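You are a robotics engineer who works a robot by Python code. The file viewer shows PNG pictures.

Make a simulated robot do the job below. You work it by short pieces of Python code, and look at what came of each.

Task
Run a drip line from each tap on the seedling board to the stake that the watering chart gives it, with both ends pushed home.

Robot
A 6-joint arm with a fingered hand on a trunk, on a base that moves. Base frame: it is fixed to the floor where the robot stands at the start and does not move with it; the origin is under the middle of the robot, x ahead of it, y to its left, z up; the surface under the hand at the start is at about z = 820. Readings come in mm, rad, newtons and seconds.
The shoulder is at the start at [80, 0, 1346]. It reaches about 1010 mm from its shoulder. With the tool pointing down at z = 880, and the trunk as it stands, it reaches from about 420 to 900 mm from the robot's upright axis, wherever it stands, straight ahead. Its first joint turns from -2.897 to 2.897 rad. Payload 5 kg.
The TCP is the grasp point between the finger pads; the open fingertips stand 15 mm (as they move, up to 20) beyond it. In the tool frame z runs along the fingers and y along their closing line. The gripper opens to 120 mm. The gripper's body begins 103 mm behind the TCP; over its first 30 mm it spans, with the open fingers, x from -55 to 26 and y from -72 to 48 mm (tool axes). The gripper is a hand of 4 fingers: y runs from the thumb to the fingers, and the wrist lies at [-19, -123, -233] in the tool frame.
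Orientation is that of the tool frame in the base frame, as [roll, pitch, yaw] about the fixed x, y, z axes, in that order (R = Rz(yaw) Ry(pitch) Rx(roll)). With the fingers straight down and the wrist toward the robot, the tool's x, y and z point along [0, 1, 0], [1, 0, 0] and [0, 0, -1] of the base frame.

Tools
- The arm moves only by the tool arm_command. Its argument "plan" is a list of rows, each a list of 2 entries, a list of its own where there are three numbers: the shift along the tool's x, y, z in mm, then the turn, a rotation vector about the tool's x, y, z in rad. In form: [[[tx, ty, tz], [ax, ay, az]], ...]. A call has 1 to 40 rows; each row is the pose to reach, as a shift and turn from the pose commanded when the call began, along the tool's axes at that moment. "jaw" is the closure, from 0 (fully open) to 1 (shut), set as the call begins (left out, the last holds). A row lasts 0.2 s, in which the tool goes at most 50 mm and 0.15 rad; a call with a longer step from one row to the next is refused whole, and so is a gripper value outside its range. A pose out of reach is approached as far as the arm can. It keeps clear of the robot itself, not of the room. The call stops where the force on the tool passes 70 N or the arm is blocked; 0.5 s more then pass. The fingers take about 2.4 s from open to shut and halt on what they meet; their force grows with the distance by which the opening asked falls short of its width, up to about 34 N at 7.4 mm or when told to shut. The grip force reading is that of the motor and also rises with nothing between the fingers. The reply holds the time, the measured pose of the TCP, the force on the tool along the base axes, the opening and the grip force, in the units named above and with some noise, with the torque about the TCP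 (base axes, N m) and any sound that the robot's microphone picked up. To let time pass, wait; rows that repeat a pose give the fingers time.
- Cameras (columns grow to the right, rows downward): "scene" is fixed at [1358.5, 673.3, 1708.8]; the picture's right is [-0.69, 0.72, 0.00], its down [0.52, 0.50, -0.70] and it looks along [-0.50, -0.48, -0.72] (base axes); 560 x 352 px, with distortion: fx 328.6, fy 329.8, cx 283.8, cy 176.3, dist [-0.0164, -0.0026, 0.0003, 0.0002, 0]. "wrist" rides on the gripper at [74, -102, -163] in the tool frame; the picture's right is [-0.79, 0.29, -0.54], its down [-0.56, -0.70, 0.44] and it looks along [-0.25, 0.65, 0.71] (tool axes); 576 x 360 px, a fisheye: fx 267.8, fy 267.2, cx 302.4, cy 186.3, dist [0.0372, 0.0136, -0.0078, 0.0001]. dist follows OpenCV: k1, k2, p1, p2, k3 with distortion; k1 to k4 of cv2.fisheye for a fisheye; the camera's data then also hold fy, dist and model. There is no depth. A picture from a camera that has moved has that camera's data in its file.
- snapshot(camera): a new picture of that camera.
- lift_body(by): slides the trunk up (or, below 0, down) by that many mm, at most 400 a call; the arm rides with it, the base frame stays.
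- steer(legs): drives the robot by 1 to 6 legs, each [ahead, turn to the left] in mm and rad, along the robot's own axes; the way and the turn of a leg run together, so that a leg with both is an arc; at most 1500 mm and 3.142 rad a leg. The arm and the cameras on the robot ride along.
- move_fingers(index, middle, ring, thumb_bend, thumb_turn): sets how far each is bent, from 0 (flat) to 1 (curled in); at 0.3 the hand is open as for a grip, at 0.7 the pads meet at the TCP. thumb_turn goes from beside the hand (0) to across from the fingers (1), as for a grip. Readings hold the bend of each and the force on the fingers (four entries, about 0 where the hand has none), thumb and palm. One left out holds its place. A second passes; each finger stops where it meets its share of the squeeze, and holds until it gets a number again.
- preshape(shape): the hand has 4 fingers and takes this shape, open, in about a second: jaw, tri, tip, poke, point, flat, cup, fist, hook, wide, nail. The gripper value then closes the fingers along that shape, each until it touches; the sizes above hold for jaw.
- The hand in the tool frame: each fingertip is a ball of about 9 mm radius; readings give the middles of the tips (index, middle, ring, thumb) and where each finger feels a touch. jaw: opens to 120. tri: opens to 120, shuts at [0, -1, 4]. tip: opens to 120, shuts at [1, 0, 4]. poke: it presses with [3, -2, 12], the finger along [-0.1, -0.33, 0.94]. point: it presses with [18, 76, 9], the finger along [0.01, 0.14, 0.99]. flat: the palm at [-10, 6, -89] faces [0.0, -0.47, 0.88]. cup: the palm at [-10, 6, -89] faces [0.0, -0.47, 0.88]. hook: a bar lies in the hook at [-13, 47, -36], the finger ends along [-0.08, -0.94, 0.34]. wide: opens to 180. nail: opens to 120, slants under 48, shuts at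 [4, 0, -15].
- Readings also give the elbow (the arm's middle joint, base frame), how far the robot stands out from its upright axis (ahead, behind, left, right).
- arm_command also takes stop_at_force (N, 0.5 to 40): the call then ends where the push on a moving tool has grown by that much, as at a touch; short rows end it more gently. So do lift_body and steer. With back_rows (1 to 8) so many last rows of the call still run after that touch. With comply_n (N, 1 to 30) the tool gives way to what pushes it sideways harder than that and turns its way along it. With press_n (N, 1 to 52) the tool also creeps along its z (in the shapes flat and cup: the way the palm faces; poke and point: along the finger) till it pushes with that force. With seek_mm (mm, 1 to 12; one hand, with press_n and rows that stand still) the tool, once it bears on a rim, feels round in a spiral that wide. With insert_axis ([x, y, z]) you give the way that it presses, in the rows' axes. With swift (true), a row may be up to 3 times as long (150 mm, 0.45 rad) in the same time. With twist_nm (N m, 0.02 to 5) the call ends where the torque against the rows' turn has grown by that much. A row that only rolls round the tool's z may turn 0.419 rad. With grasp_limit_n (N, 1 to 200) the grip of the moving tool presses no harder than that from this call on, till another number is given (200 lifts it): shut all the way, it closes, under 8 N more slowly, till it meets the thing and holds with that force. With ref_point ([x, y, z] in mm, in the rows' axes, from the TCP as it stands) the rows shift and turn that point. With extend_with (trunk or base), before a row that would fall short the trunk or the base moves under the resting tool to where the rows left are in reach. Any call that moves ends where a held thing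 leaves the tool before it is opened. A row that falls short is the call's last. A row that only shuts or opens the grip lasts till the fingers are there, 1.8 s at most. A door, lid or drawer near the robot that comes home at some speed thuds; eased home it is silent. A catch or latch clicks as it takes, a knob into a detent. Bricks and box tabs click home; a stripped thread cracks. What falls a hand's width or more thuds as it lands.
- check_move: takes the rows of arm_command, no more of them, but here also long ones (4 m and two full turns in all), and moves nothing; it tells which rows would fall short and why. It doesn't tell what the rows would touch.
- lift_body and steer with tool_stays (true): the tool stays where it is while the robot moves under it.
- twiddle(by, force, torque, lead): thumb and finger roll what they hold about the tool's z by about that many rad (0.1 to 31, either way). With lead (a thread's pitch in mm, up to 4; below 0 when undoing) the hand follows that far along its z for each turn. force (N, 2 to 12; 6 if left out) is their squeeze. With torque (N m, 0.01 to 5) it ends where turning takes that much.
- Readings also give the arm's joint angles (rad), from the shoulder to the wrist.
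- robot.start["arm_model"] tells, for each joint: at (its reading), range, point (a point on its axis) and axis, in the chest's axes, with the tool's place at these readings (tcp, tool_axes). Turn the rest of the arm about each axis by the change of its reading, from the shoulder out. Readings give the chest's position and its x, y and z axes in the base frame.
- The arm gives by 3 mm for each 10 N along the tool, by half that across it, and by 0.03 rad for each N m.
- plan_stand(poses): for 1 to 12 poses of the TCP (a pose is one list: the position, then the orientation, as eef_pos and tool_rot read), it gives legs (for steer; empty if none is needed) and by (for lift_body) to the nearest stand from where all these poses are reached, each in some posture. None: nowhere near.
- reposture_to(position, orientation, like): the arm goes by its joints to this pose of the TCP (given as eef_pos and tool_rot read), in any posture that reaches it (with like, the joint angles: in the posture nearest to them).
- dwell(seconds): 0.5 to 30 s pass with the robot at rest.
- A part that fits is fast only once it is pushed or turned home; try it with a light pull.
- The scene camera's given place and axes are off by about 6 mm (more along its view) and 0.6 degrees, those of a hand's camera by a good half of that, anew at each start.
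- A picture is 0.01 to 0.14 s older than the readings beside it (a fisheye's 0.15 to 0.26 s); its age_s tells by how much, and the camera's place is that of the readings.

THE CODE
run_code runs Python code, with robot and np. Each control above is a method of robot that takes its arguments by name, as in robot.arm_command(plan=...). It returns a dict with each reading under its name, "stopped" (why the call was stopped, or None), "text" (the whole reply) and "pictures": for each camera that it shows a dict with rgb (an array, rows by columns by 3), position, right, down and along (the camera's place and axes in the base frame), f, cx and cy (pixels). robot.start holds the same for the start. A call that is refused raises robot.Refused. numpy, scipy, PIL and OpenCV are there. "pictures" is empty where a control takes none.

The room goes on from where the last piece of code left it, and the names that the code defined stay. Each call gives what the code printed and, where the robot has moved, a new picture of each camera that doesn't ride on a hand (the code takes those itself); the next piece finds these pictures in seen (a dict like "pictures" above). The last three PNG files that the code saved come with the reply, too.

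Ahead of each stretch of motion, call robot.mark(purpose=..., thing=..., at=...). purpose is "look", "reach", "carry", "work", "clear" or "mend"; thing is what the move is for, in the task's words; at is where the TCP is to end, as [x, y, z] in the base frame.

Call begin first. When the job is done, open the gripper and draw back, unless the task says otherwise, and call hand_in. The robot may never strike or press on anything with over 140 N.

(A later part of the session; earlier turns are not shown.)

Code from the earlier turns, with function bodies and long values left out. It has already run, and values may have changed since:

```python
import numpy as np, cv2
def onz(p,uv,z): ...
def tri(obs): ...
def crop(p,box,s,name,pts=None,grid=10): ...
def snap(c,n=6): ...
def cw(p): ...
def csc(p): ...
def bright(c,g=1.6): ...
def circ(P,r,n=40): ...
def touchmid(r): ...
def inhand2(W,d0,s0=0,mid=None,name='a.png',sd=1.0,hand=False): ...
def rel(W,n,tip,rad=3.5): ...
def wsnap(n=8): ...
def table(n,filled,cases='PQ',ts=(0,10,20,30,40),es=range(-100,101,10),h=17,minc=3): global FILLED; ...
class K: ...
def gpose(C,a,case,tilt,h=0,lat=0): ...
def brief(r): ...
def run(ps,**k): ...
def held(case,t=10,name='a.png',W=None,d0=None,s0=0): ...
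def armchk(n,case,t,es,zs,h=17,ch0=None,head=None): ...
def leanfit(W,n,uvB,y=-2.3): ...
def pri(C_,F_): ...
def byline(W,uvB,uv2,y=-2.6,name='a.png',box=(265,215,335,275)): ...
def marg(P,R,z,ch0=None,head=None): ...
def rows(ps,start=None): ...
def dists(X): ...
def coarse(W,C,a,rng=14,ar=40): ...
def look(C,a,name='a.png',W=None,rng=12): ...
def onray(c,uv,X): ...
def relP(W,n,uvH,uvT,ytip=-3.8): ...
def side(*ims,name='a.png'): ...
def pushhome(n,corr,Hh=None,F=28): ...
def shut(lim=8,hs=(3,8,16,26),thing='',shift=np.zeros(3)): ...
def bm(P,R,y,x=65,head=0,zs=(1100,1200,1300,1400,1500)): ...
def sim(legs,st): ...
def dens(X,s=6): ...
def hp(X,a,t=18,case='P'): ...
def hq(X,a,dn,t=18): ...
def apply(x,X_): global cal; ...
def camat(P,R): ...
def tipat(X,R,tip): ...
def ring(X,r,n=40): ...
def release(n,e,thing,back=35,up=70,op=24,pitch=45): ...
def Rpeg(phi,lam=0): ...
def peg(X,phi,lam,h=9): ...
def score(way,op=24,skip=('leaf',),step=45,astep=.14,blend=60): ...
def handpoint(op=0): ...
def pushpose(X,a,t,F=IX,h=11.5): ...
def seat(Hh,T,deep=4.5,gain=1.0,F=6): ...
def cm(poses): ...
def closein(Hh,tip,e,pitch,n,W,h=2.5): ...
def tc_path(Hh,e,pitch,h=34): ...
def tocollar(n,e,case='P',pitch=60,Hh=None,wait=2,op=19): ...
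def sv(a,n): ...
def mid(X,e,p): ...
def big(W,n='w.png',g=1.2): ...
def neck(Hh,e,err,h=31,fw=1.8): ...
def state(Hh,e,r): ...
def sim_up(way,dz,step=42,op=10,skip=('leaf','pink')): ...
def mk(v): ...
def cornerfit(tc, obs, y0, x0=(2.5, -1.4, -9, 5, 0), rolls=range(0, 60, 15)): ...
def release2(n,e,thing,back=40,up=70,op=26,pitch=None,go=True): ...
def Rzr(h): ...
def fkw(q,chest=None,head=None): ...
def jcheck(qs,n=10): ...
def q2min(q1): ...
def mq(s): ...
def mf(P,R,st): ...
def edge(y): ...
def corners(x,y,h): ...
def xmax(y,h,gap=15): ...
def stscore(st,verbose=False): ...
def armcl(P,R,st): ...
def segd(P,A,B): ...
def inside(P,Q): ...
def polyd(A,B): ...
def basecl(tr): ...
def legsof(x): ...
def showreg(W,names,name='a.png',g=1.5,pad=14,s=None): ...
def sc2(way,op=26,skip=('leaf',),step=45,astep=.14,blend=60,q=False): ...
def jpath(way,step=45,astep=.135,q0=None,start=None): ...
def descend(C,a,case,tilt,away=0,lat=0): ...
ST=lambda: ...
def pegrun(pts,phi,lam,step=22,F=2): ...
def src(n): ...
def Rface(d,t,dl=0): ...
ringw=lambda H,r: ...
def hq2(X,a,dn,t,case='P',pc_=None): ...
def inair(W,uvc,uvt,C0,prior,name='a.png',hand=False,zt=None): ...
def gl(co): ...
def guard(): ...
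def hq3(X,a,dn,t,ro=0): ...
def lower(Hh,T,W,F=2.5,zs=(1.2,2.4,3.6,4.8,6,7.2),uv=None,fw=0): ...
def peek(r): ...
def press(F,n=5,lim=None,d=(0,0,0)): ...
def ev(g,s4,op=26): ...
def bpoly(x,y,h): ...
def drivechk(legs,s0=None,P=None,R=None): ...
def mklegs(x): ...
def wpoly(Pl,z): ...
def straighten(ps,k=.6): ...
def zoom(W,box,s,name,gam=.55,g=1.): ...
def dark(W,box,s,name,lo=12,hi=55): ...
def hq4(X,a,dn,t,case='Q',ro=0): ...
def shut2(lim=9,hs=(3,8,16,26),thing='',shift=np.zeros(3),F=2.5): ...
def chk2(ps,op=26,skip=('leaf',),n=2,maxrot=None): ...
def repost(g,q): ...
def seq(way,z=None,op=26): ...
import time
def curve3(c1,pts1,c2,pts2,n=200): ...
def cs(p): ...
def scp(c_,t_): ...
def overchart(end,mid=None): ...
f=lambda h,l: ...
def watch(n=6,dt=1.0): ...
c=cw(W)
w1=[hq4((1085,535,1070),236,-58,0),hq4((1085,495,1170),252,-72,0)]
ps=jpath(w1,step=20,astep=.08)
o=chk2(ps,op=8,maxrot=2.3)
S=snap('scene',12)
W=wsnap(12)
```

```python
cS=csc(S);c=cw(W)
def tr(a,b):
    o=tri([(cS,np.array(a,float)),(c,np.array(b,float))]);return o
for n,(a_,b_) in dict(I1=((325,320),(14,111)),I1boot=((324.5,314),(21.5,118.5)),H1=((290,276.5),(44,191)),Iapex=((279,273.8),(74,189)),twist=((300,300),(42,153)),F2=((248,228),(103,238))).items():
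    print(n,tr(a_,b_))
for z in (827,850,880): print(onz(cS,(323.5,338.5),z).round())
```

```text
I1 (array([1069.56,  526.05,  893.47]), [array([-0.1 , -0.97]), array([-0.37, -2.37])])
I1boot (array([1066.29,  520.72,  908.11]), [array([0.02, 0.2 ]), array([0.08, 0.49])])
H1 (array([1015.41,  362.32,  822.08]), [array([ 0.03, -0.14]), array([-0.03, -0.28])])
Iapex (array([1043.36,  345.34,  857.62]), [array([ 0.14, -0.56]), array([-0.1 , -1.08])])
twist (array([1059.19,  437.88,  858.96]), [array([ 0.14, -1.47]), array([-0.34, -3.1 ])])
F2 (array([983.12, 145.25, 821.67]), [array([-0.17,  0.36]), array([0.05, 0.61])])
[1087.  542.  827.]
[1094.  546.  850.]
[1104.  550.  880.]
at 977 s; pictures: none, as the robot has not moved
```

```python
w1=[hq4((1075,460,1235),258,-76,0),hq4((1060,420,1300),262,-78,0)]
print(seq(w1));ps=jpath(w1,step=16,astep=.06);o=chk2(ps,op=8,maxrot=2.3)
assert o
robot.mark(purpose='carry',thing='drip line',at=ps[-1][0].round().tolist())
r=run(ps)
S=snap('scene',4);W=wsnap(4);crop(S,(215,170,400,352),6,'s.png');big(W,'w.png')
```

```text
[(0.87, -1.1, -0.8, 221), (0.89, -1.1, -1.0, 198)]
turn 0.21 net 0.20 way 153 q7 -1.02..-0.63
rows 12 marg 0.82 maxdq 0.05 [(99.0, 'table', 'hand', 0), (198.0, 'chart', 'arm', 11)] ok
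t 980.0 P [1057.5, 409.9, 1302.9] F [-1.5, 0.0, -0.7] w 5.8 ff 8.6 8.0 ['touch: [[3.0, 5.2, -8.5], -, -, [2.6, -8.1, -11.8]]']
at 980 s; pictures: scene, s.png, w.png
```

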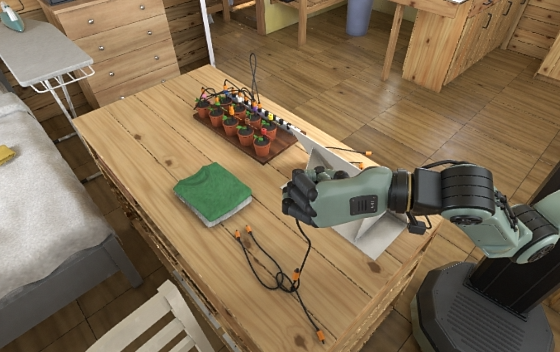

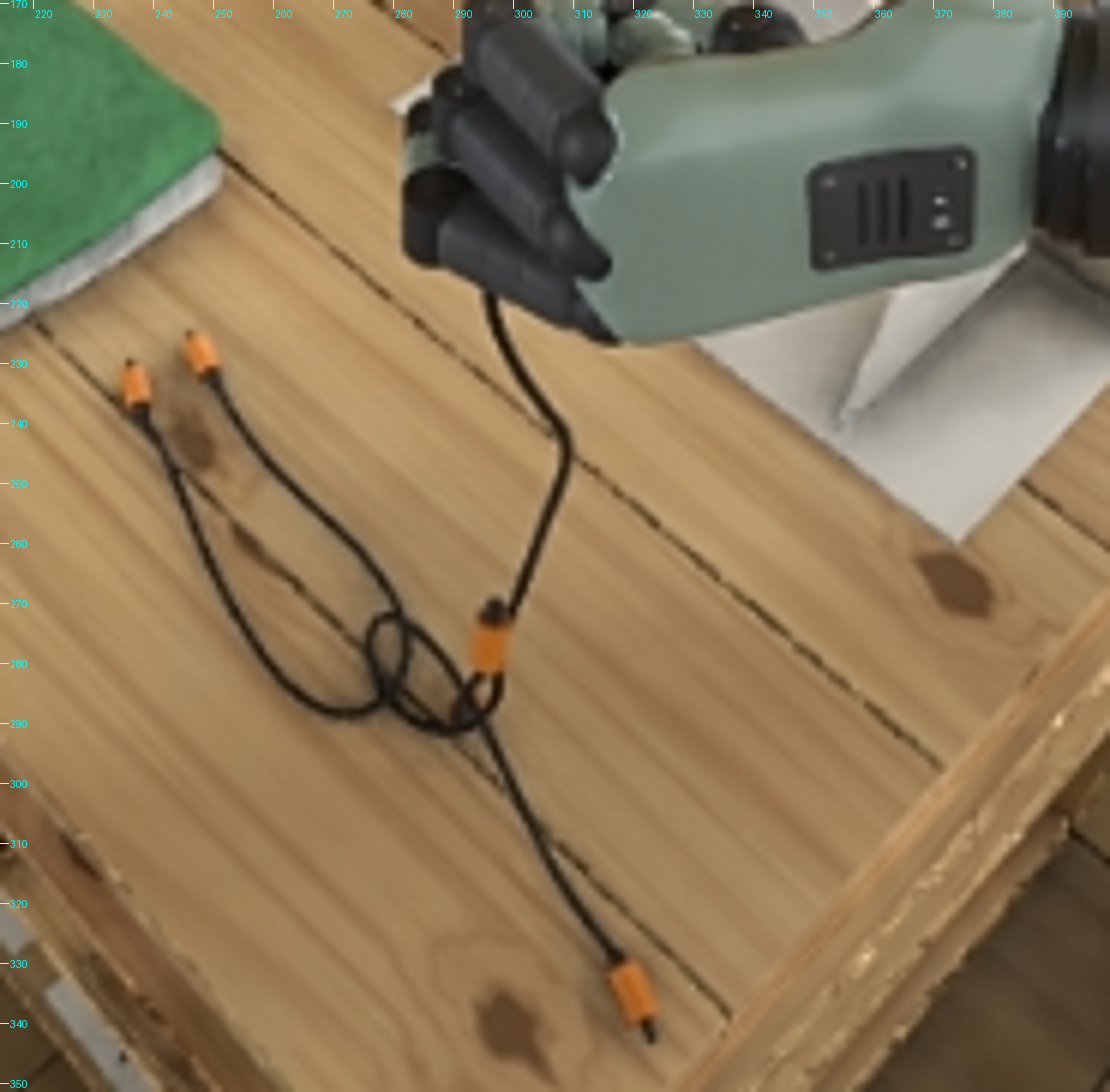

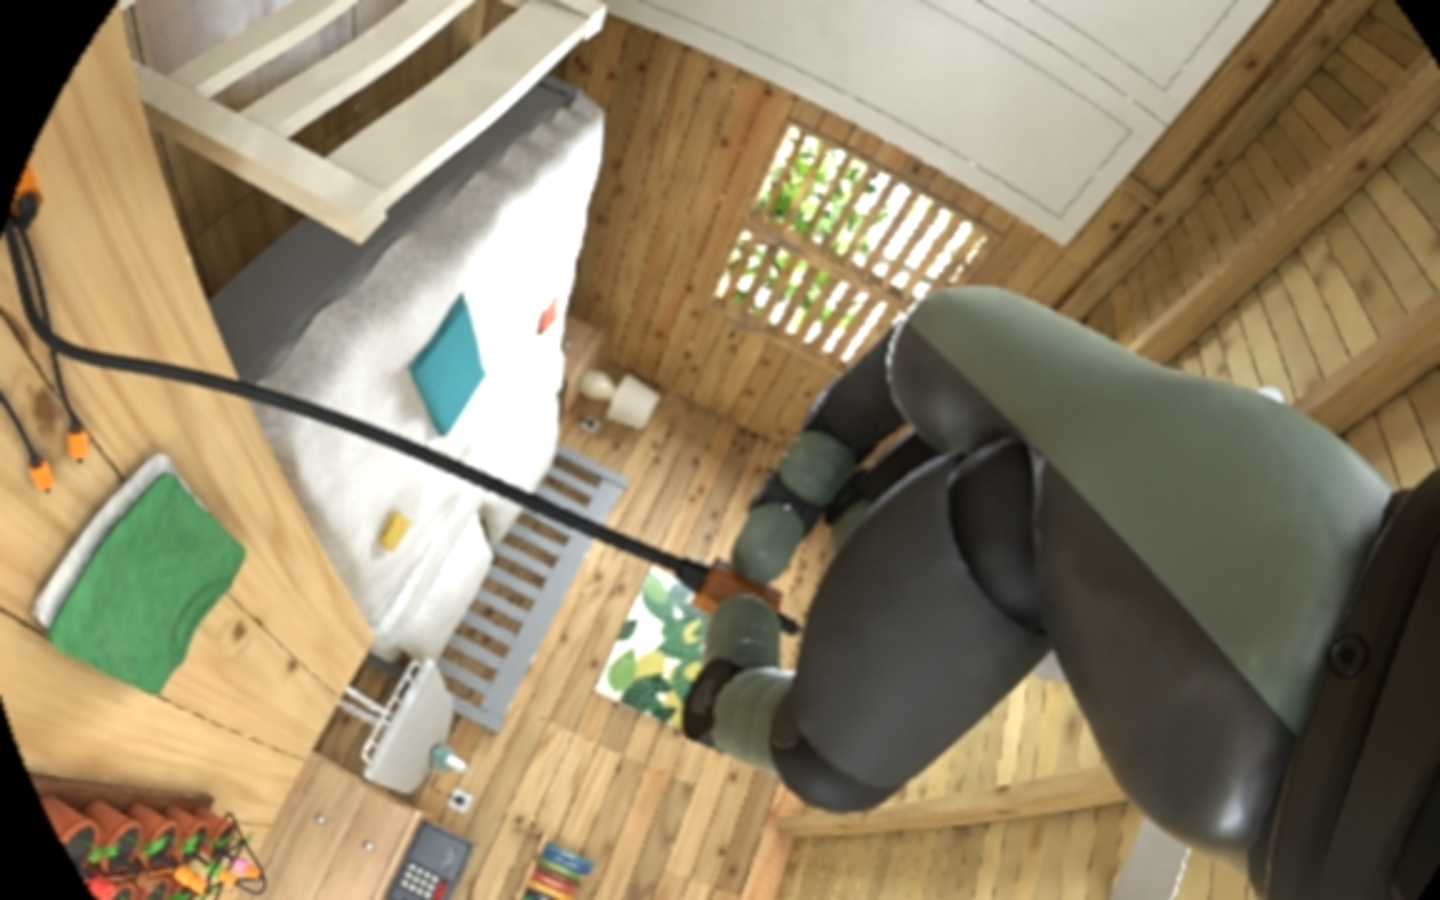

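```python
S=snap('scene',16);W=wsnap(12);zoom(W,(0,55,70,205),7,'w.png');crop(bright(S,1.5),(268,250,322,305),18,'s.png')
```

```text
at 984 s; pictures: w.png, s.png
```

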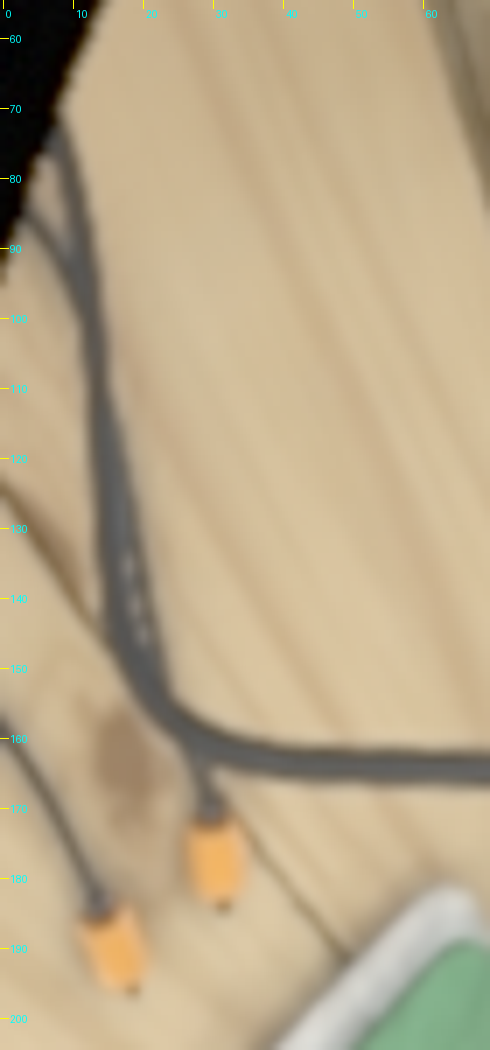

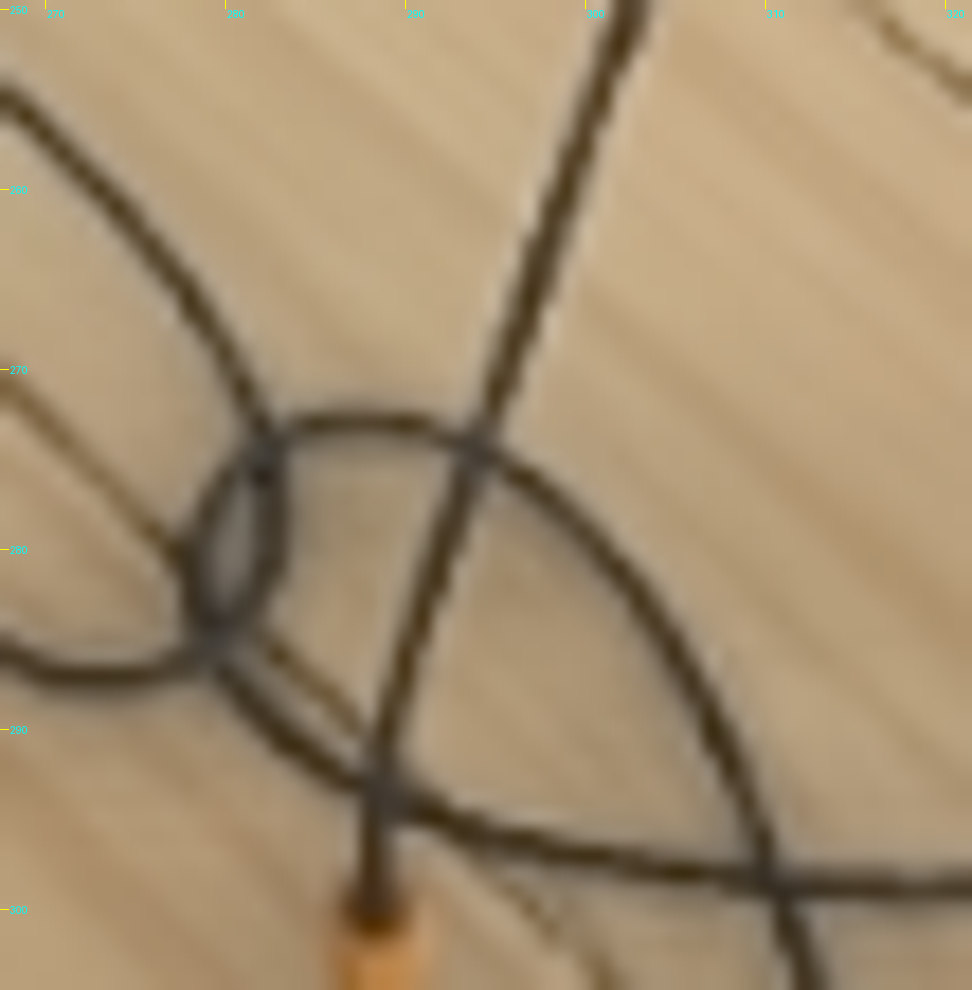

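```python
S=snap('scene',8);crop(S,(215,170,400,352),6,'s.png')
```

```text
at 984 s; pictures: s.png
```

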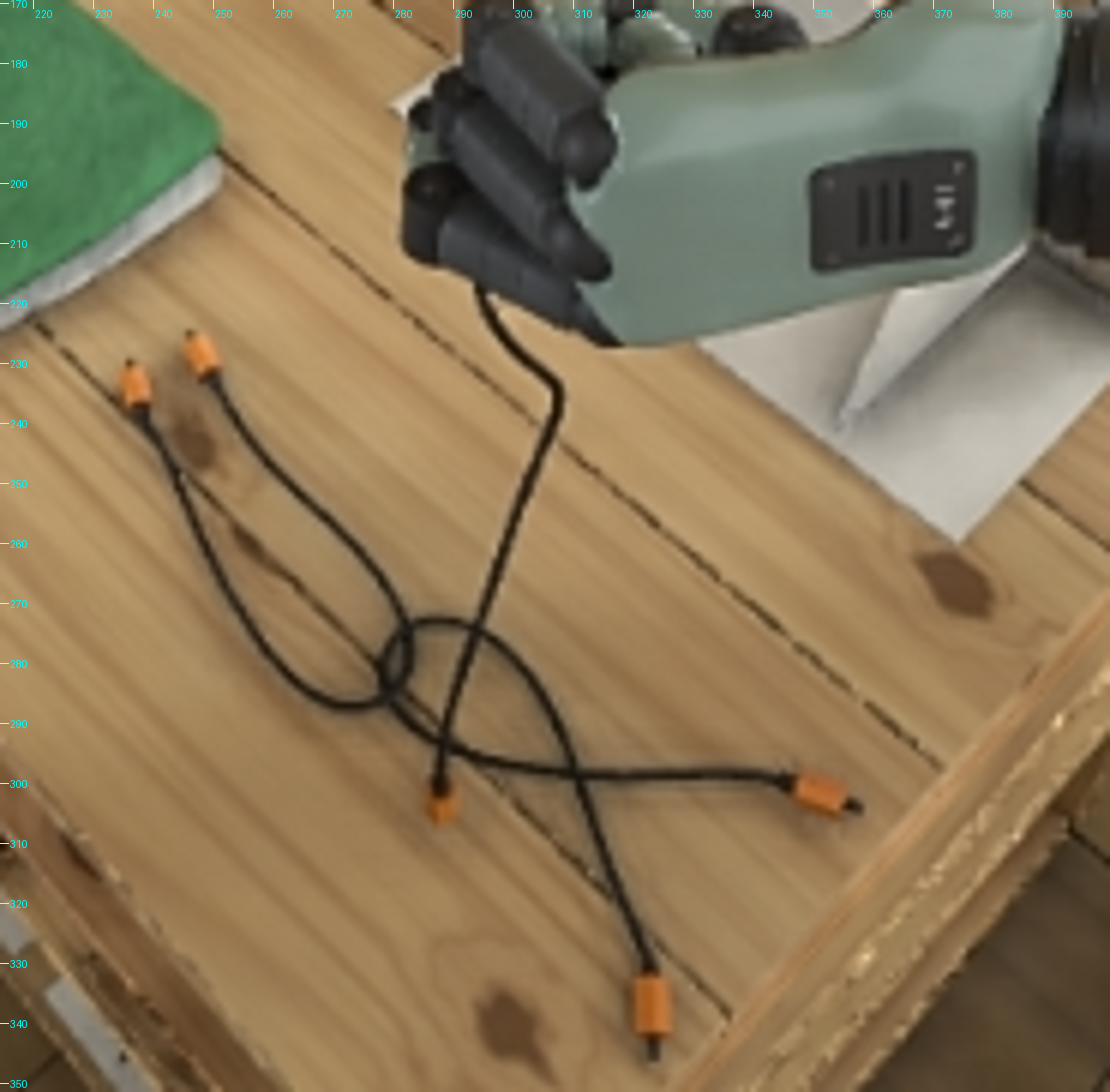

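```python
cS=csc(S)
for z in (900,930,960): print(onz(cS,(288,304),z).round())
way=[hq4((1010,400,1430),258,-78,0),hq4((890,380,1515),248,-78,0),hq4((740,365,1528),233,-78,0),hq4((600,350,1500),214,-76,0),hq4((505,330,1390),202,-74,0),hq4((490,310,1260),195,-72,0)]
print(seq(way));ps=jpath(way,step=34,astep=.09);o=chk2(ps,op=8,maxrot=2.3)
```

```text
[1106.  436.  900.]
[1115.  444.  930.]
[1125.  453.  960.]
[(0.74, -1.3, -1.1, 212), (0.54, -1.5, -1.2, 217), (0.38, -1.6, -1.3, 188), (0.31, -1.7, -1.3, 160), (0.31, -1.7, -1.2, 133), (0.38, -1.6, -1.0, 135)]
turn 1.20 net 1.17 way 882 q7 -1.32..-0.97
rows 28 marg 0.31 maxdq 0.07 [(99.0, 'table', 'hand', 0), (132.2, 'chart', 'arm', 24)] ok
at 984 s; pictures: scene
```

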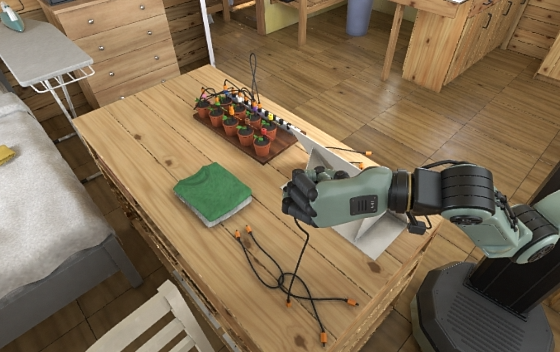

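```python
robot.mark(purpose='carry',thing='drip line',at=ps[-1][0].round().tolist())
r=run(ps)
S=snap('scene',3);W=wsnap(3);crop(S,(280,50,460,230),6,'s.png');big(W,'w.png')
```

```text
t 990.4 P [477.8, 304.2, 1257.5] F [0.1, 0.2, -0.7] w 6.2 ff 8.9 8.7 ['touch: [[2.6, 4.1, -8.3], -, -, [3.6, -8.7, -11.6]]']
at 990 s; pictures: scene, s.png, w.png
```

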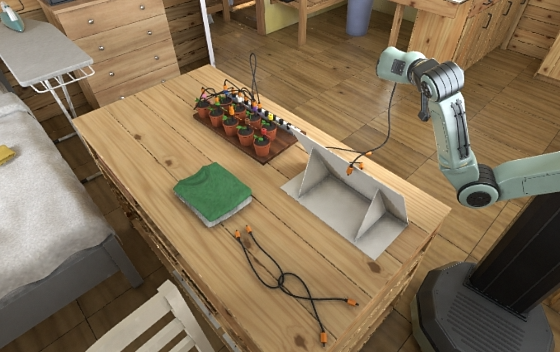

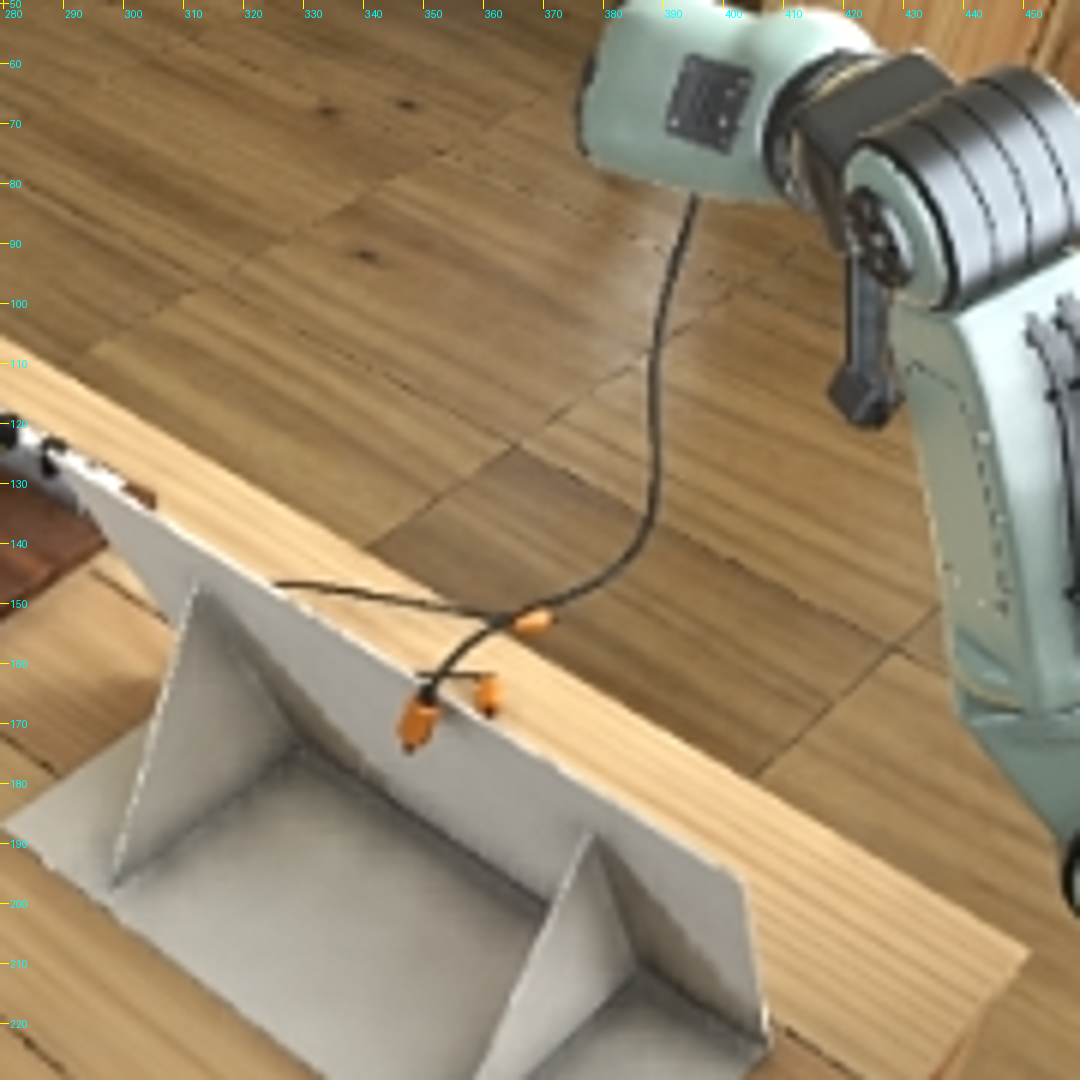

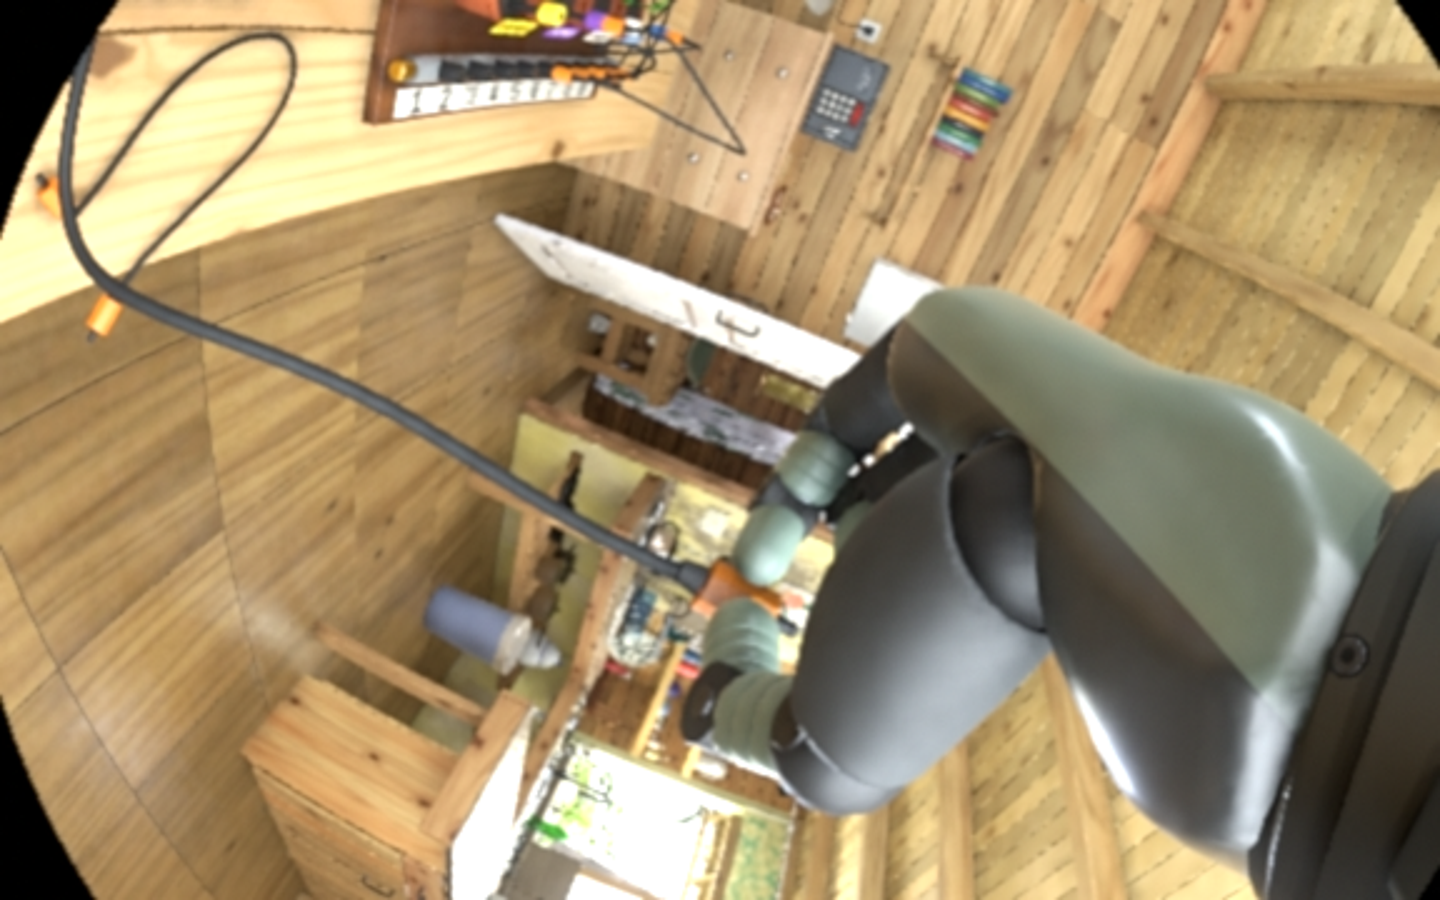

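```python
way=[hq4((530,330,1400),200,-74,0),hq4((590,350,1510),208,-76,0),hq4((600,352,1565),210,-76,0)]
print(seq(way));ps=jpath(way,step=26,astep=.09);o=chk2(ps,op=8,maxrot=2.3)
assert o
robot.mark(purpose='mend',thing='drip line',at=ps[-1][0].round().tolist())
r=run(ps)
S=snap('scene',2);crop(S,(280,20,460,200),6,'s.png')
```

```text
[(0.32, -1.7, -1.2, 130), (0.32, -1.7, -1.3, 171), (0.32, -1.7, -1.3, 216)]
turn 0.28 net 0.27 way 331 q7 -1.28..-0.99
rows 15 marg 0.32 maxdq 0.06 [(99.0, 'table', 'hand', 0), (128.9, 'chart', 'arm', 4)] ok
t 993.8 P [589.6, 346.2, 1565.1] F [-0.2, -0.3, -0.6] w 6.0 ff 8.8 9.0 ['touch: [[3.6, 3.4, -8.1], -, -, [2.5, -9.6, -11.0]]']
at 994 s; pictures: scene, s.png
```

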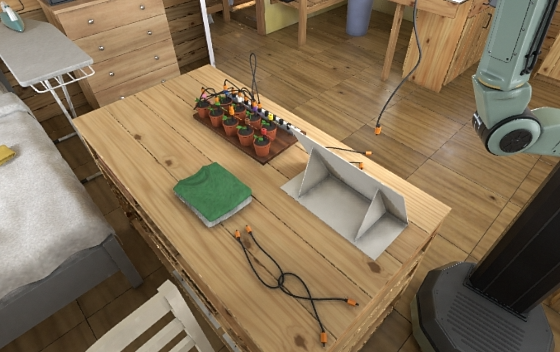

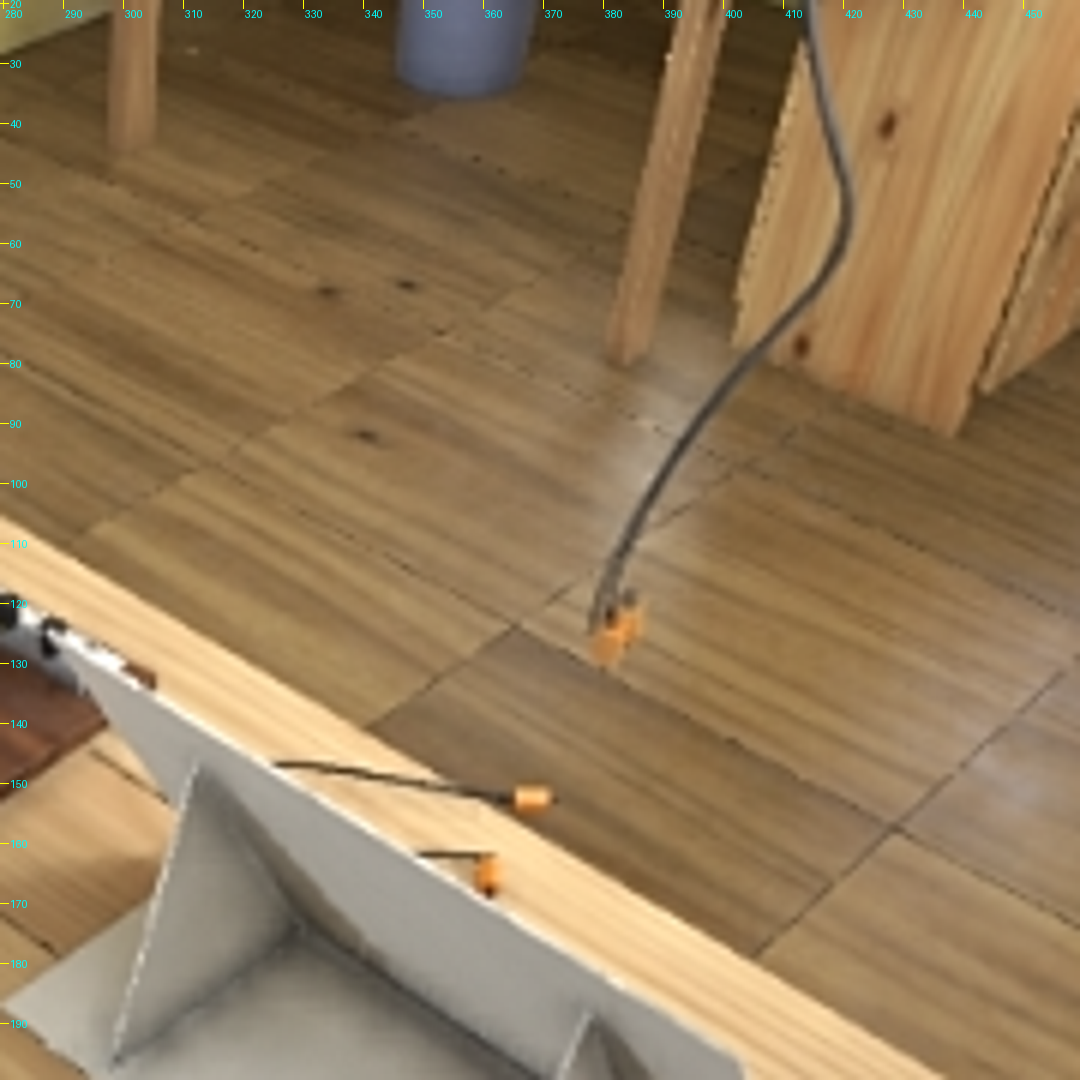

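```python
for i in range(3):
    time.sleep(1.0);S=snap('scene',1)
S=snap('scene',6);cS=csc(S)
im=S['rgb'];m=(im[...,0]>200)&(im[...,2]<110)&(im[...,0]-im[...,1]>60);m[:100]=0;m[145:]=0;m[:,:365]=0;m[:,400:]=0
uv=np.array([np.nonzero(m)[1].mean(),np.nonzero(m)[0].mean()]);print(uv,m.sum())
for z in (1060,1090,1120,1150,1180): print(onz(cS,uv,z).round())
crop(S,(330,0,460,180),5,'s.png')
```

```text
[373.57 133.09] 23
[ 560.  309. 1060.]
[ 597.  325. 1090.]
[ 634.  342. 1120.]
[ 671.  358. 1150.]
[ 708.  375. 1180.]
at 999 s; pictures: s.png
```

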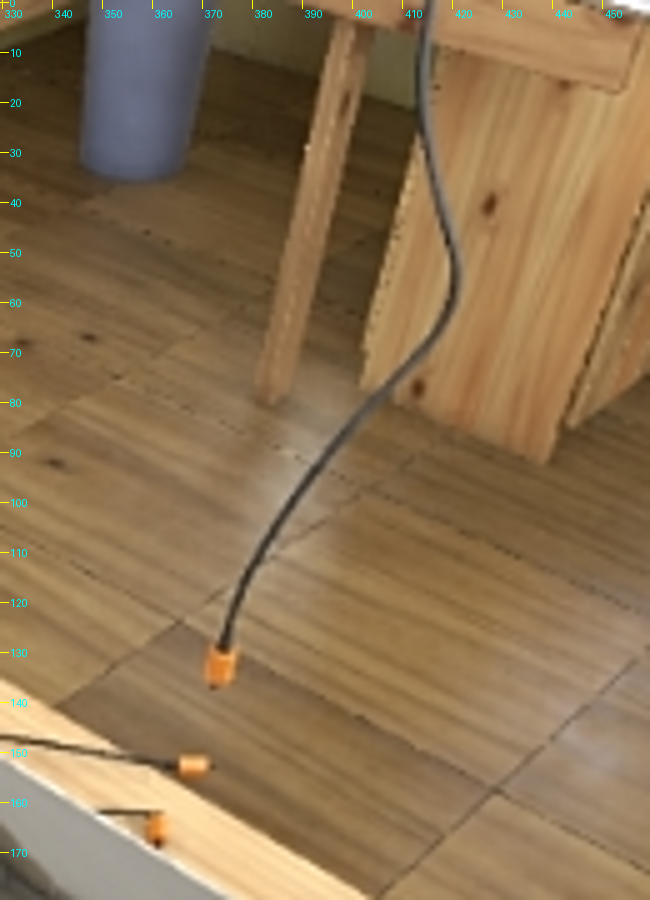

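```python
way=[hq4((535,410,1440),205,-75,0),hq4((495,430,1300),200,-73,0),hq4((490,425,1180),196,-70,0),hq4((490,415,1075),190,-62,0),hq4((460,415,975),174,-44,0),hq4((420,425,885),154,-16,0),hq4((402,432,850),147,-4,0)]
print(seq(way));ps=jpath(way,step=32,astep=.1);o=chk2(ps,op=8,maxrot=2.6)
```

```text
[(0.23, -1.8, -1.4, 127), (0.23, -1.8, -1.3, 131), (0.28, -1.7, -1.0, 136), (0.27, -1.7, -0.7, 76), (0.14, -1.9, -0.3, 56), (0.13, -1.9, 0.3, 98), (0.24, -1.8, 0.5, 127)]
turn 1.75 net 1.62 way 782 q7 -1.42..0.51
rows 32 marg 0.13 maxdq 0.11 [(41.0, 'table', 'hand', 31), (54.8, 'chart', 'cam', 20)] ok
at 999 s; pictures: scene
```

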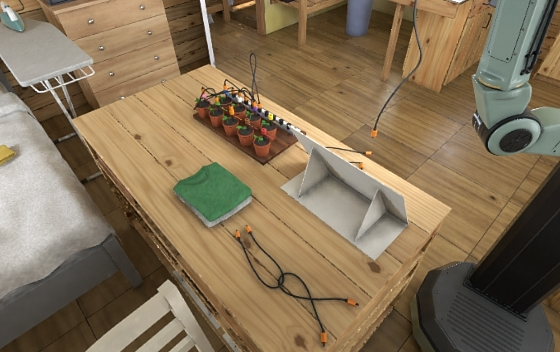

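```python
ps=jpath(way[:4]+[hq4((476,414,1020),183,-53,0)],step=34,astep=.1);o=chk2(ps,op=8,maxrot=2.6);assert o
robot.mark(purpose='carry',thing='drip line',at=[398,433,838])
r=run(ps)
S=snap('scene',3);W=wsnap(3);crop(S,(310,100,470,240),7,'s.png');big(W,'w.png')
```

```text
turn 0.68 net 0.62 way 590 q7 -1.42..-0.47
rows 20 marg 0.20 maxdq 0.12 [(60.4, 'chart', 'cam', 19), (99.0, 'table', 'hand', 0)] ok
t 1003.3 P [463.7, 411.0, 1013.6] F [0.1, -1.1, 0.0] w 6.2 ff 7.8 8.1 ['touch: [[3.8, 3.7, -8.3], -, -, [1.7, -9.7, -9.9]]']
at 1003 s; pictures: scene, s.png, w.png
```

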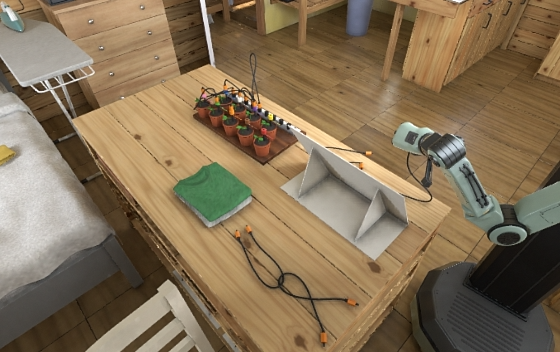

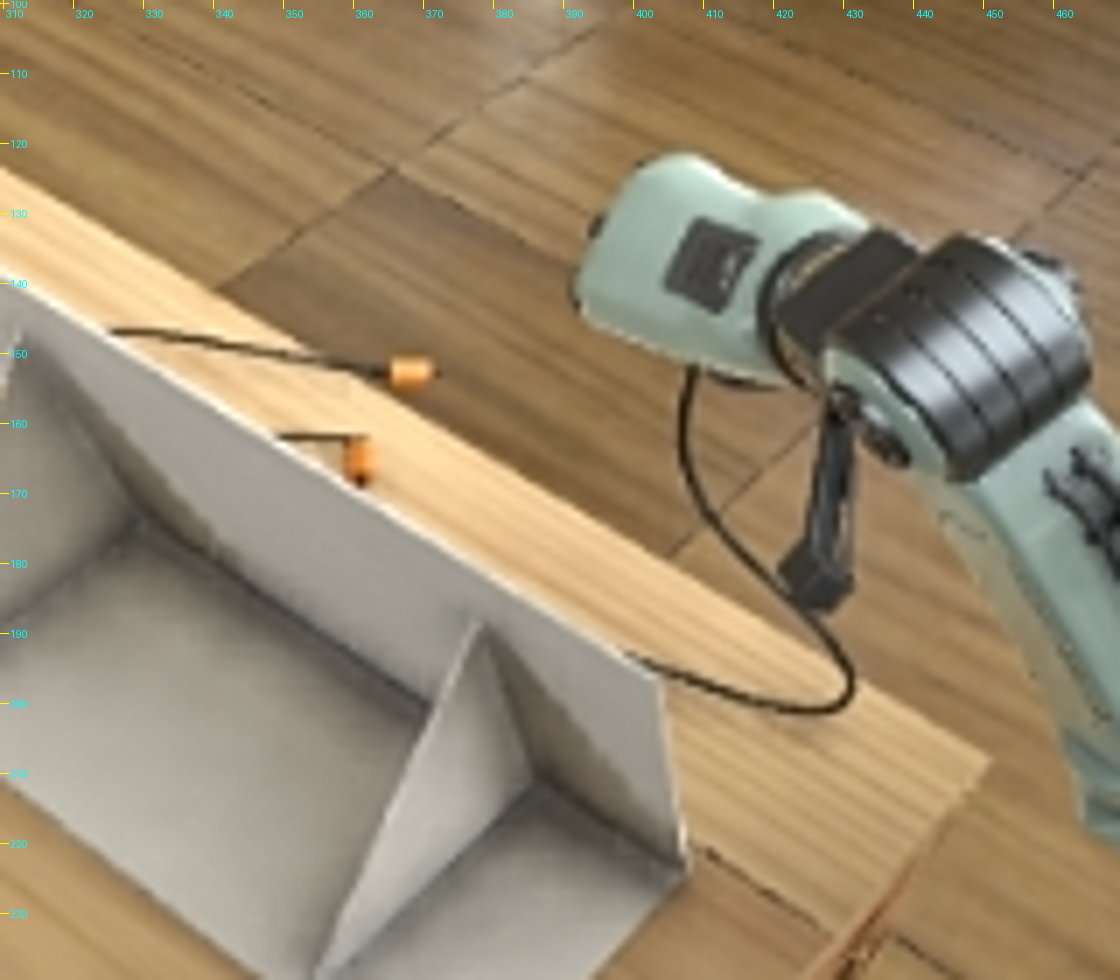

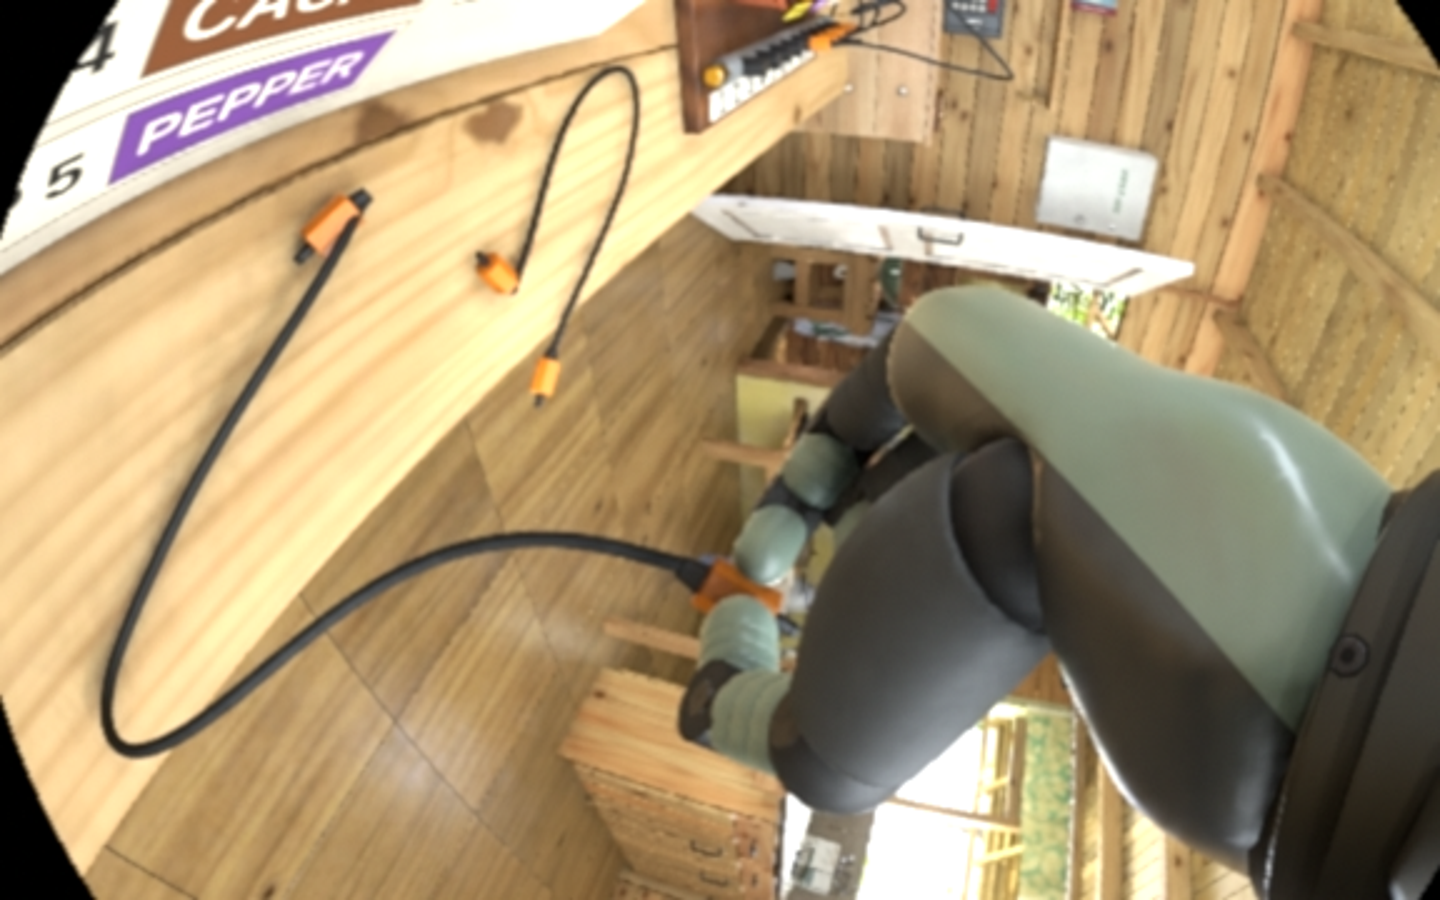

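```python
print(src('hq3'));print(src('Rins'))
M2=(-106.3,213.3,np.degrees(-0.806))
for y in (290,390,450):
    print('y',y)
    for z in (1283,1380,1460,1540):
        print('  ',z,[(h_,ev(hq3((edge(y)-22,y,824),h_,0,0,0),M2+(z,))[0]) for h_ in (180,195,210,220,230,240)])
```

```text
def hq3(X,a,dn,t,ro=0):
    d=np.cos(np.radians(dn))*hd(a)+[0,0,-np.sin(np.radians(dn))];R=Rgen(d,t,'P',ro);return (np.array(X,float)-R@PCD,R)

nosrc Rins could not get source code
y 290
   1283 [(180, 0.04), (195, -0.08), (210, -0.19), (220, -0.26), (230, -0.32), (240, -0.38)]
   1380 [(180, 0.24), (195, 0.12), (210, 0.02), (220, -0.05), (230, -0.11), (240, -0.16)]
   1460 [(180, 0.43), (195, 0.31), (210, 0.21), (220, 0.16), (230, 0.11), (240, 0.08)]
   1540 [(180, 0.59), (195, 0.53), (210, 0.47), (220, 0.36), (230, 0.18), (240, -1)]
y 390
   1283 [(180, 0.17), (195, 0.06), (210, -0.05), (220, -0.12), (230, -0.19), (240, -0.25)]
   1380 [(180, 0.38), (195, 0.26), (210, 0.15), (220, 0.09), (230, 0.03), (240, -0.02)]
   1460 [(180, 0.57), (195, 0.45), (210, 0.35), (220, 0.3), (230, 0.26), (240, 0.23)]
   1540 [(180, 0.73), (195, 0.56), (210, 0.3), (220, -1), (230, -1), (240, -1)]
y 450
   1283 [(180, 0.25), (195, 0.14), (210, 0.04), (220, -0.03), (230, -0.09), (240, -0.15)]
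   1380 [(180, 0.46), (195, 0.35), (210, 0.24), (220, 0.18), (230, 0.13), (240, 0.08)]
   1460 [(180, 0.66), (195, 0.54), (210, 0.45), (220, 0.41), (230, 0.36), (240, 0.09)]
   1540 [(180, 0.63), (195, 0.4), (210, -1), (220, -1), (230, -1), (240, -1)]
at 1003 s; pictures: none, as the robot has not moved
```

```python
way=[hq4((445,392,955),192,-37,0),hq4((410,392,885),203,-15,0),hq4((398,398,848),208,-4,0),hq4((396,400,836),208,0,0)]
print(seq(way));ps=jpath(way,step=22,astep=.09);o=chk2(ps,op=8,maxrot=2.6);assert o
r=run(ps)
S=snap('scene',3);W=wsnap(3);crop(S,(310,100,470,240),7,'s.png');big(W,'w.png')
```

```text
[(0.29, -1.7, -0.4, 110), (0.32, -1.7, -0.5, 167), (0.18, -1.6, -0.5, 163), (0.15, -1.6, -0.5, 162)]
turn 1.04 net 1.02 way 210 q7 -0.53..-0.42
rows 14 marg 0.15 maxdq 0.12 [(31.4, 'table', 'hand', 13), (66.3, 'chart', 'cam', 0)] ok
t 1006.5 P [391.9, 396.9, 822.0] F [-0.1, 0.1, -0.6] w 5.7 ff 8.3 8.6 ['touch: [[1.8, 3.6, -8.9], -, -, [3.5, -9.2, -8.6]]']
at 1006 s; pictures: scene, s.png, w.png
```

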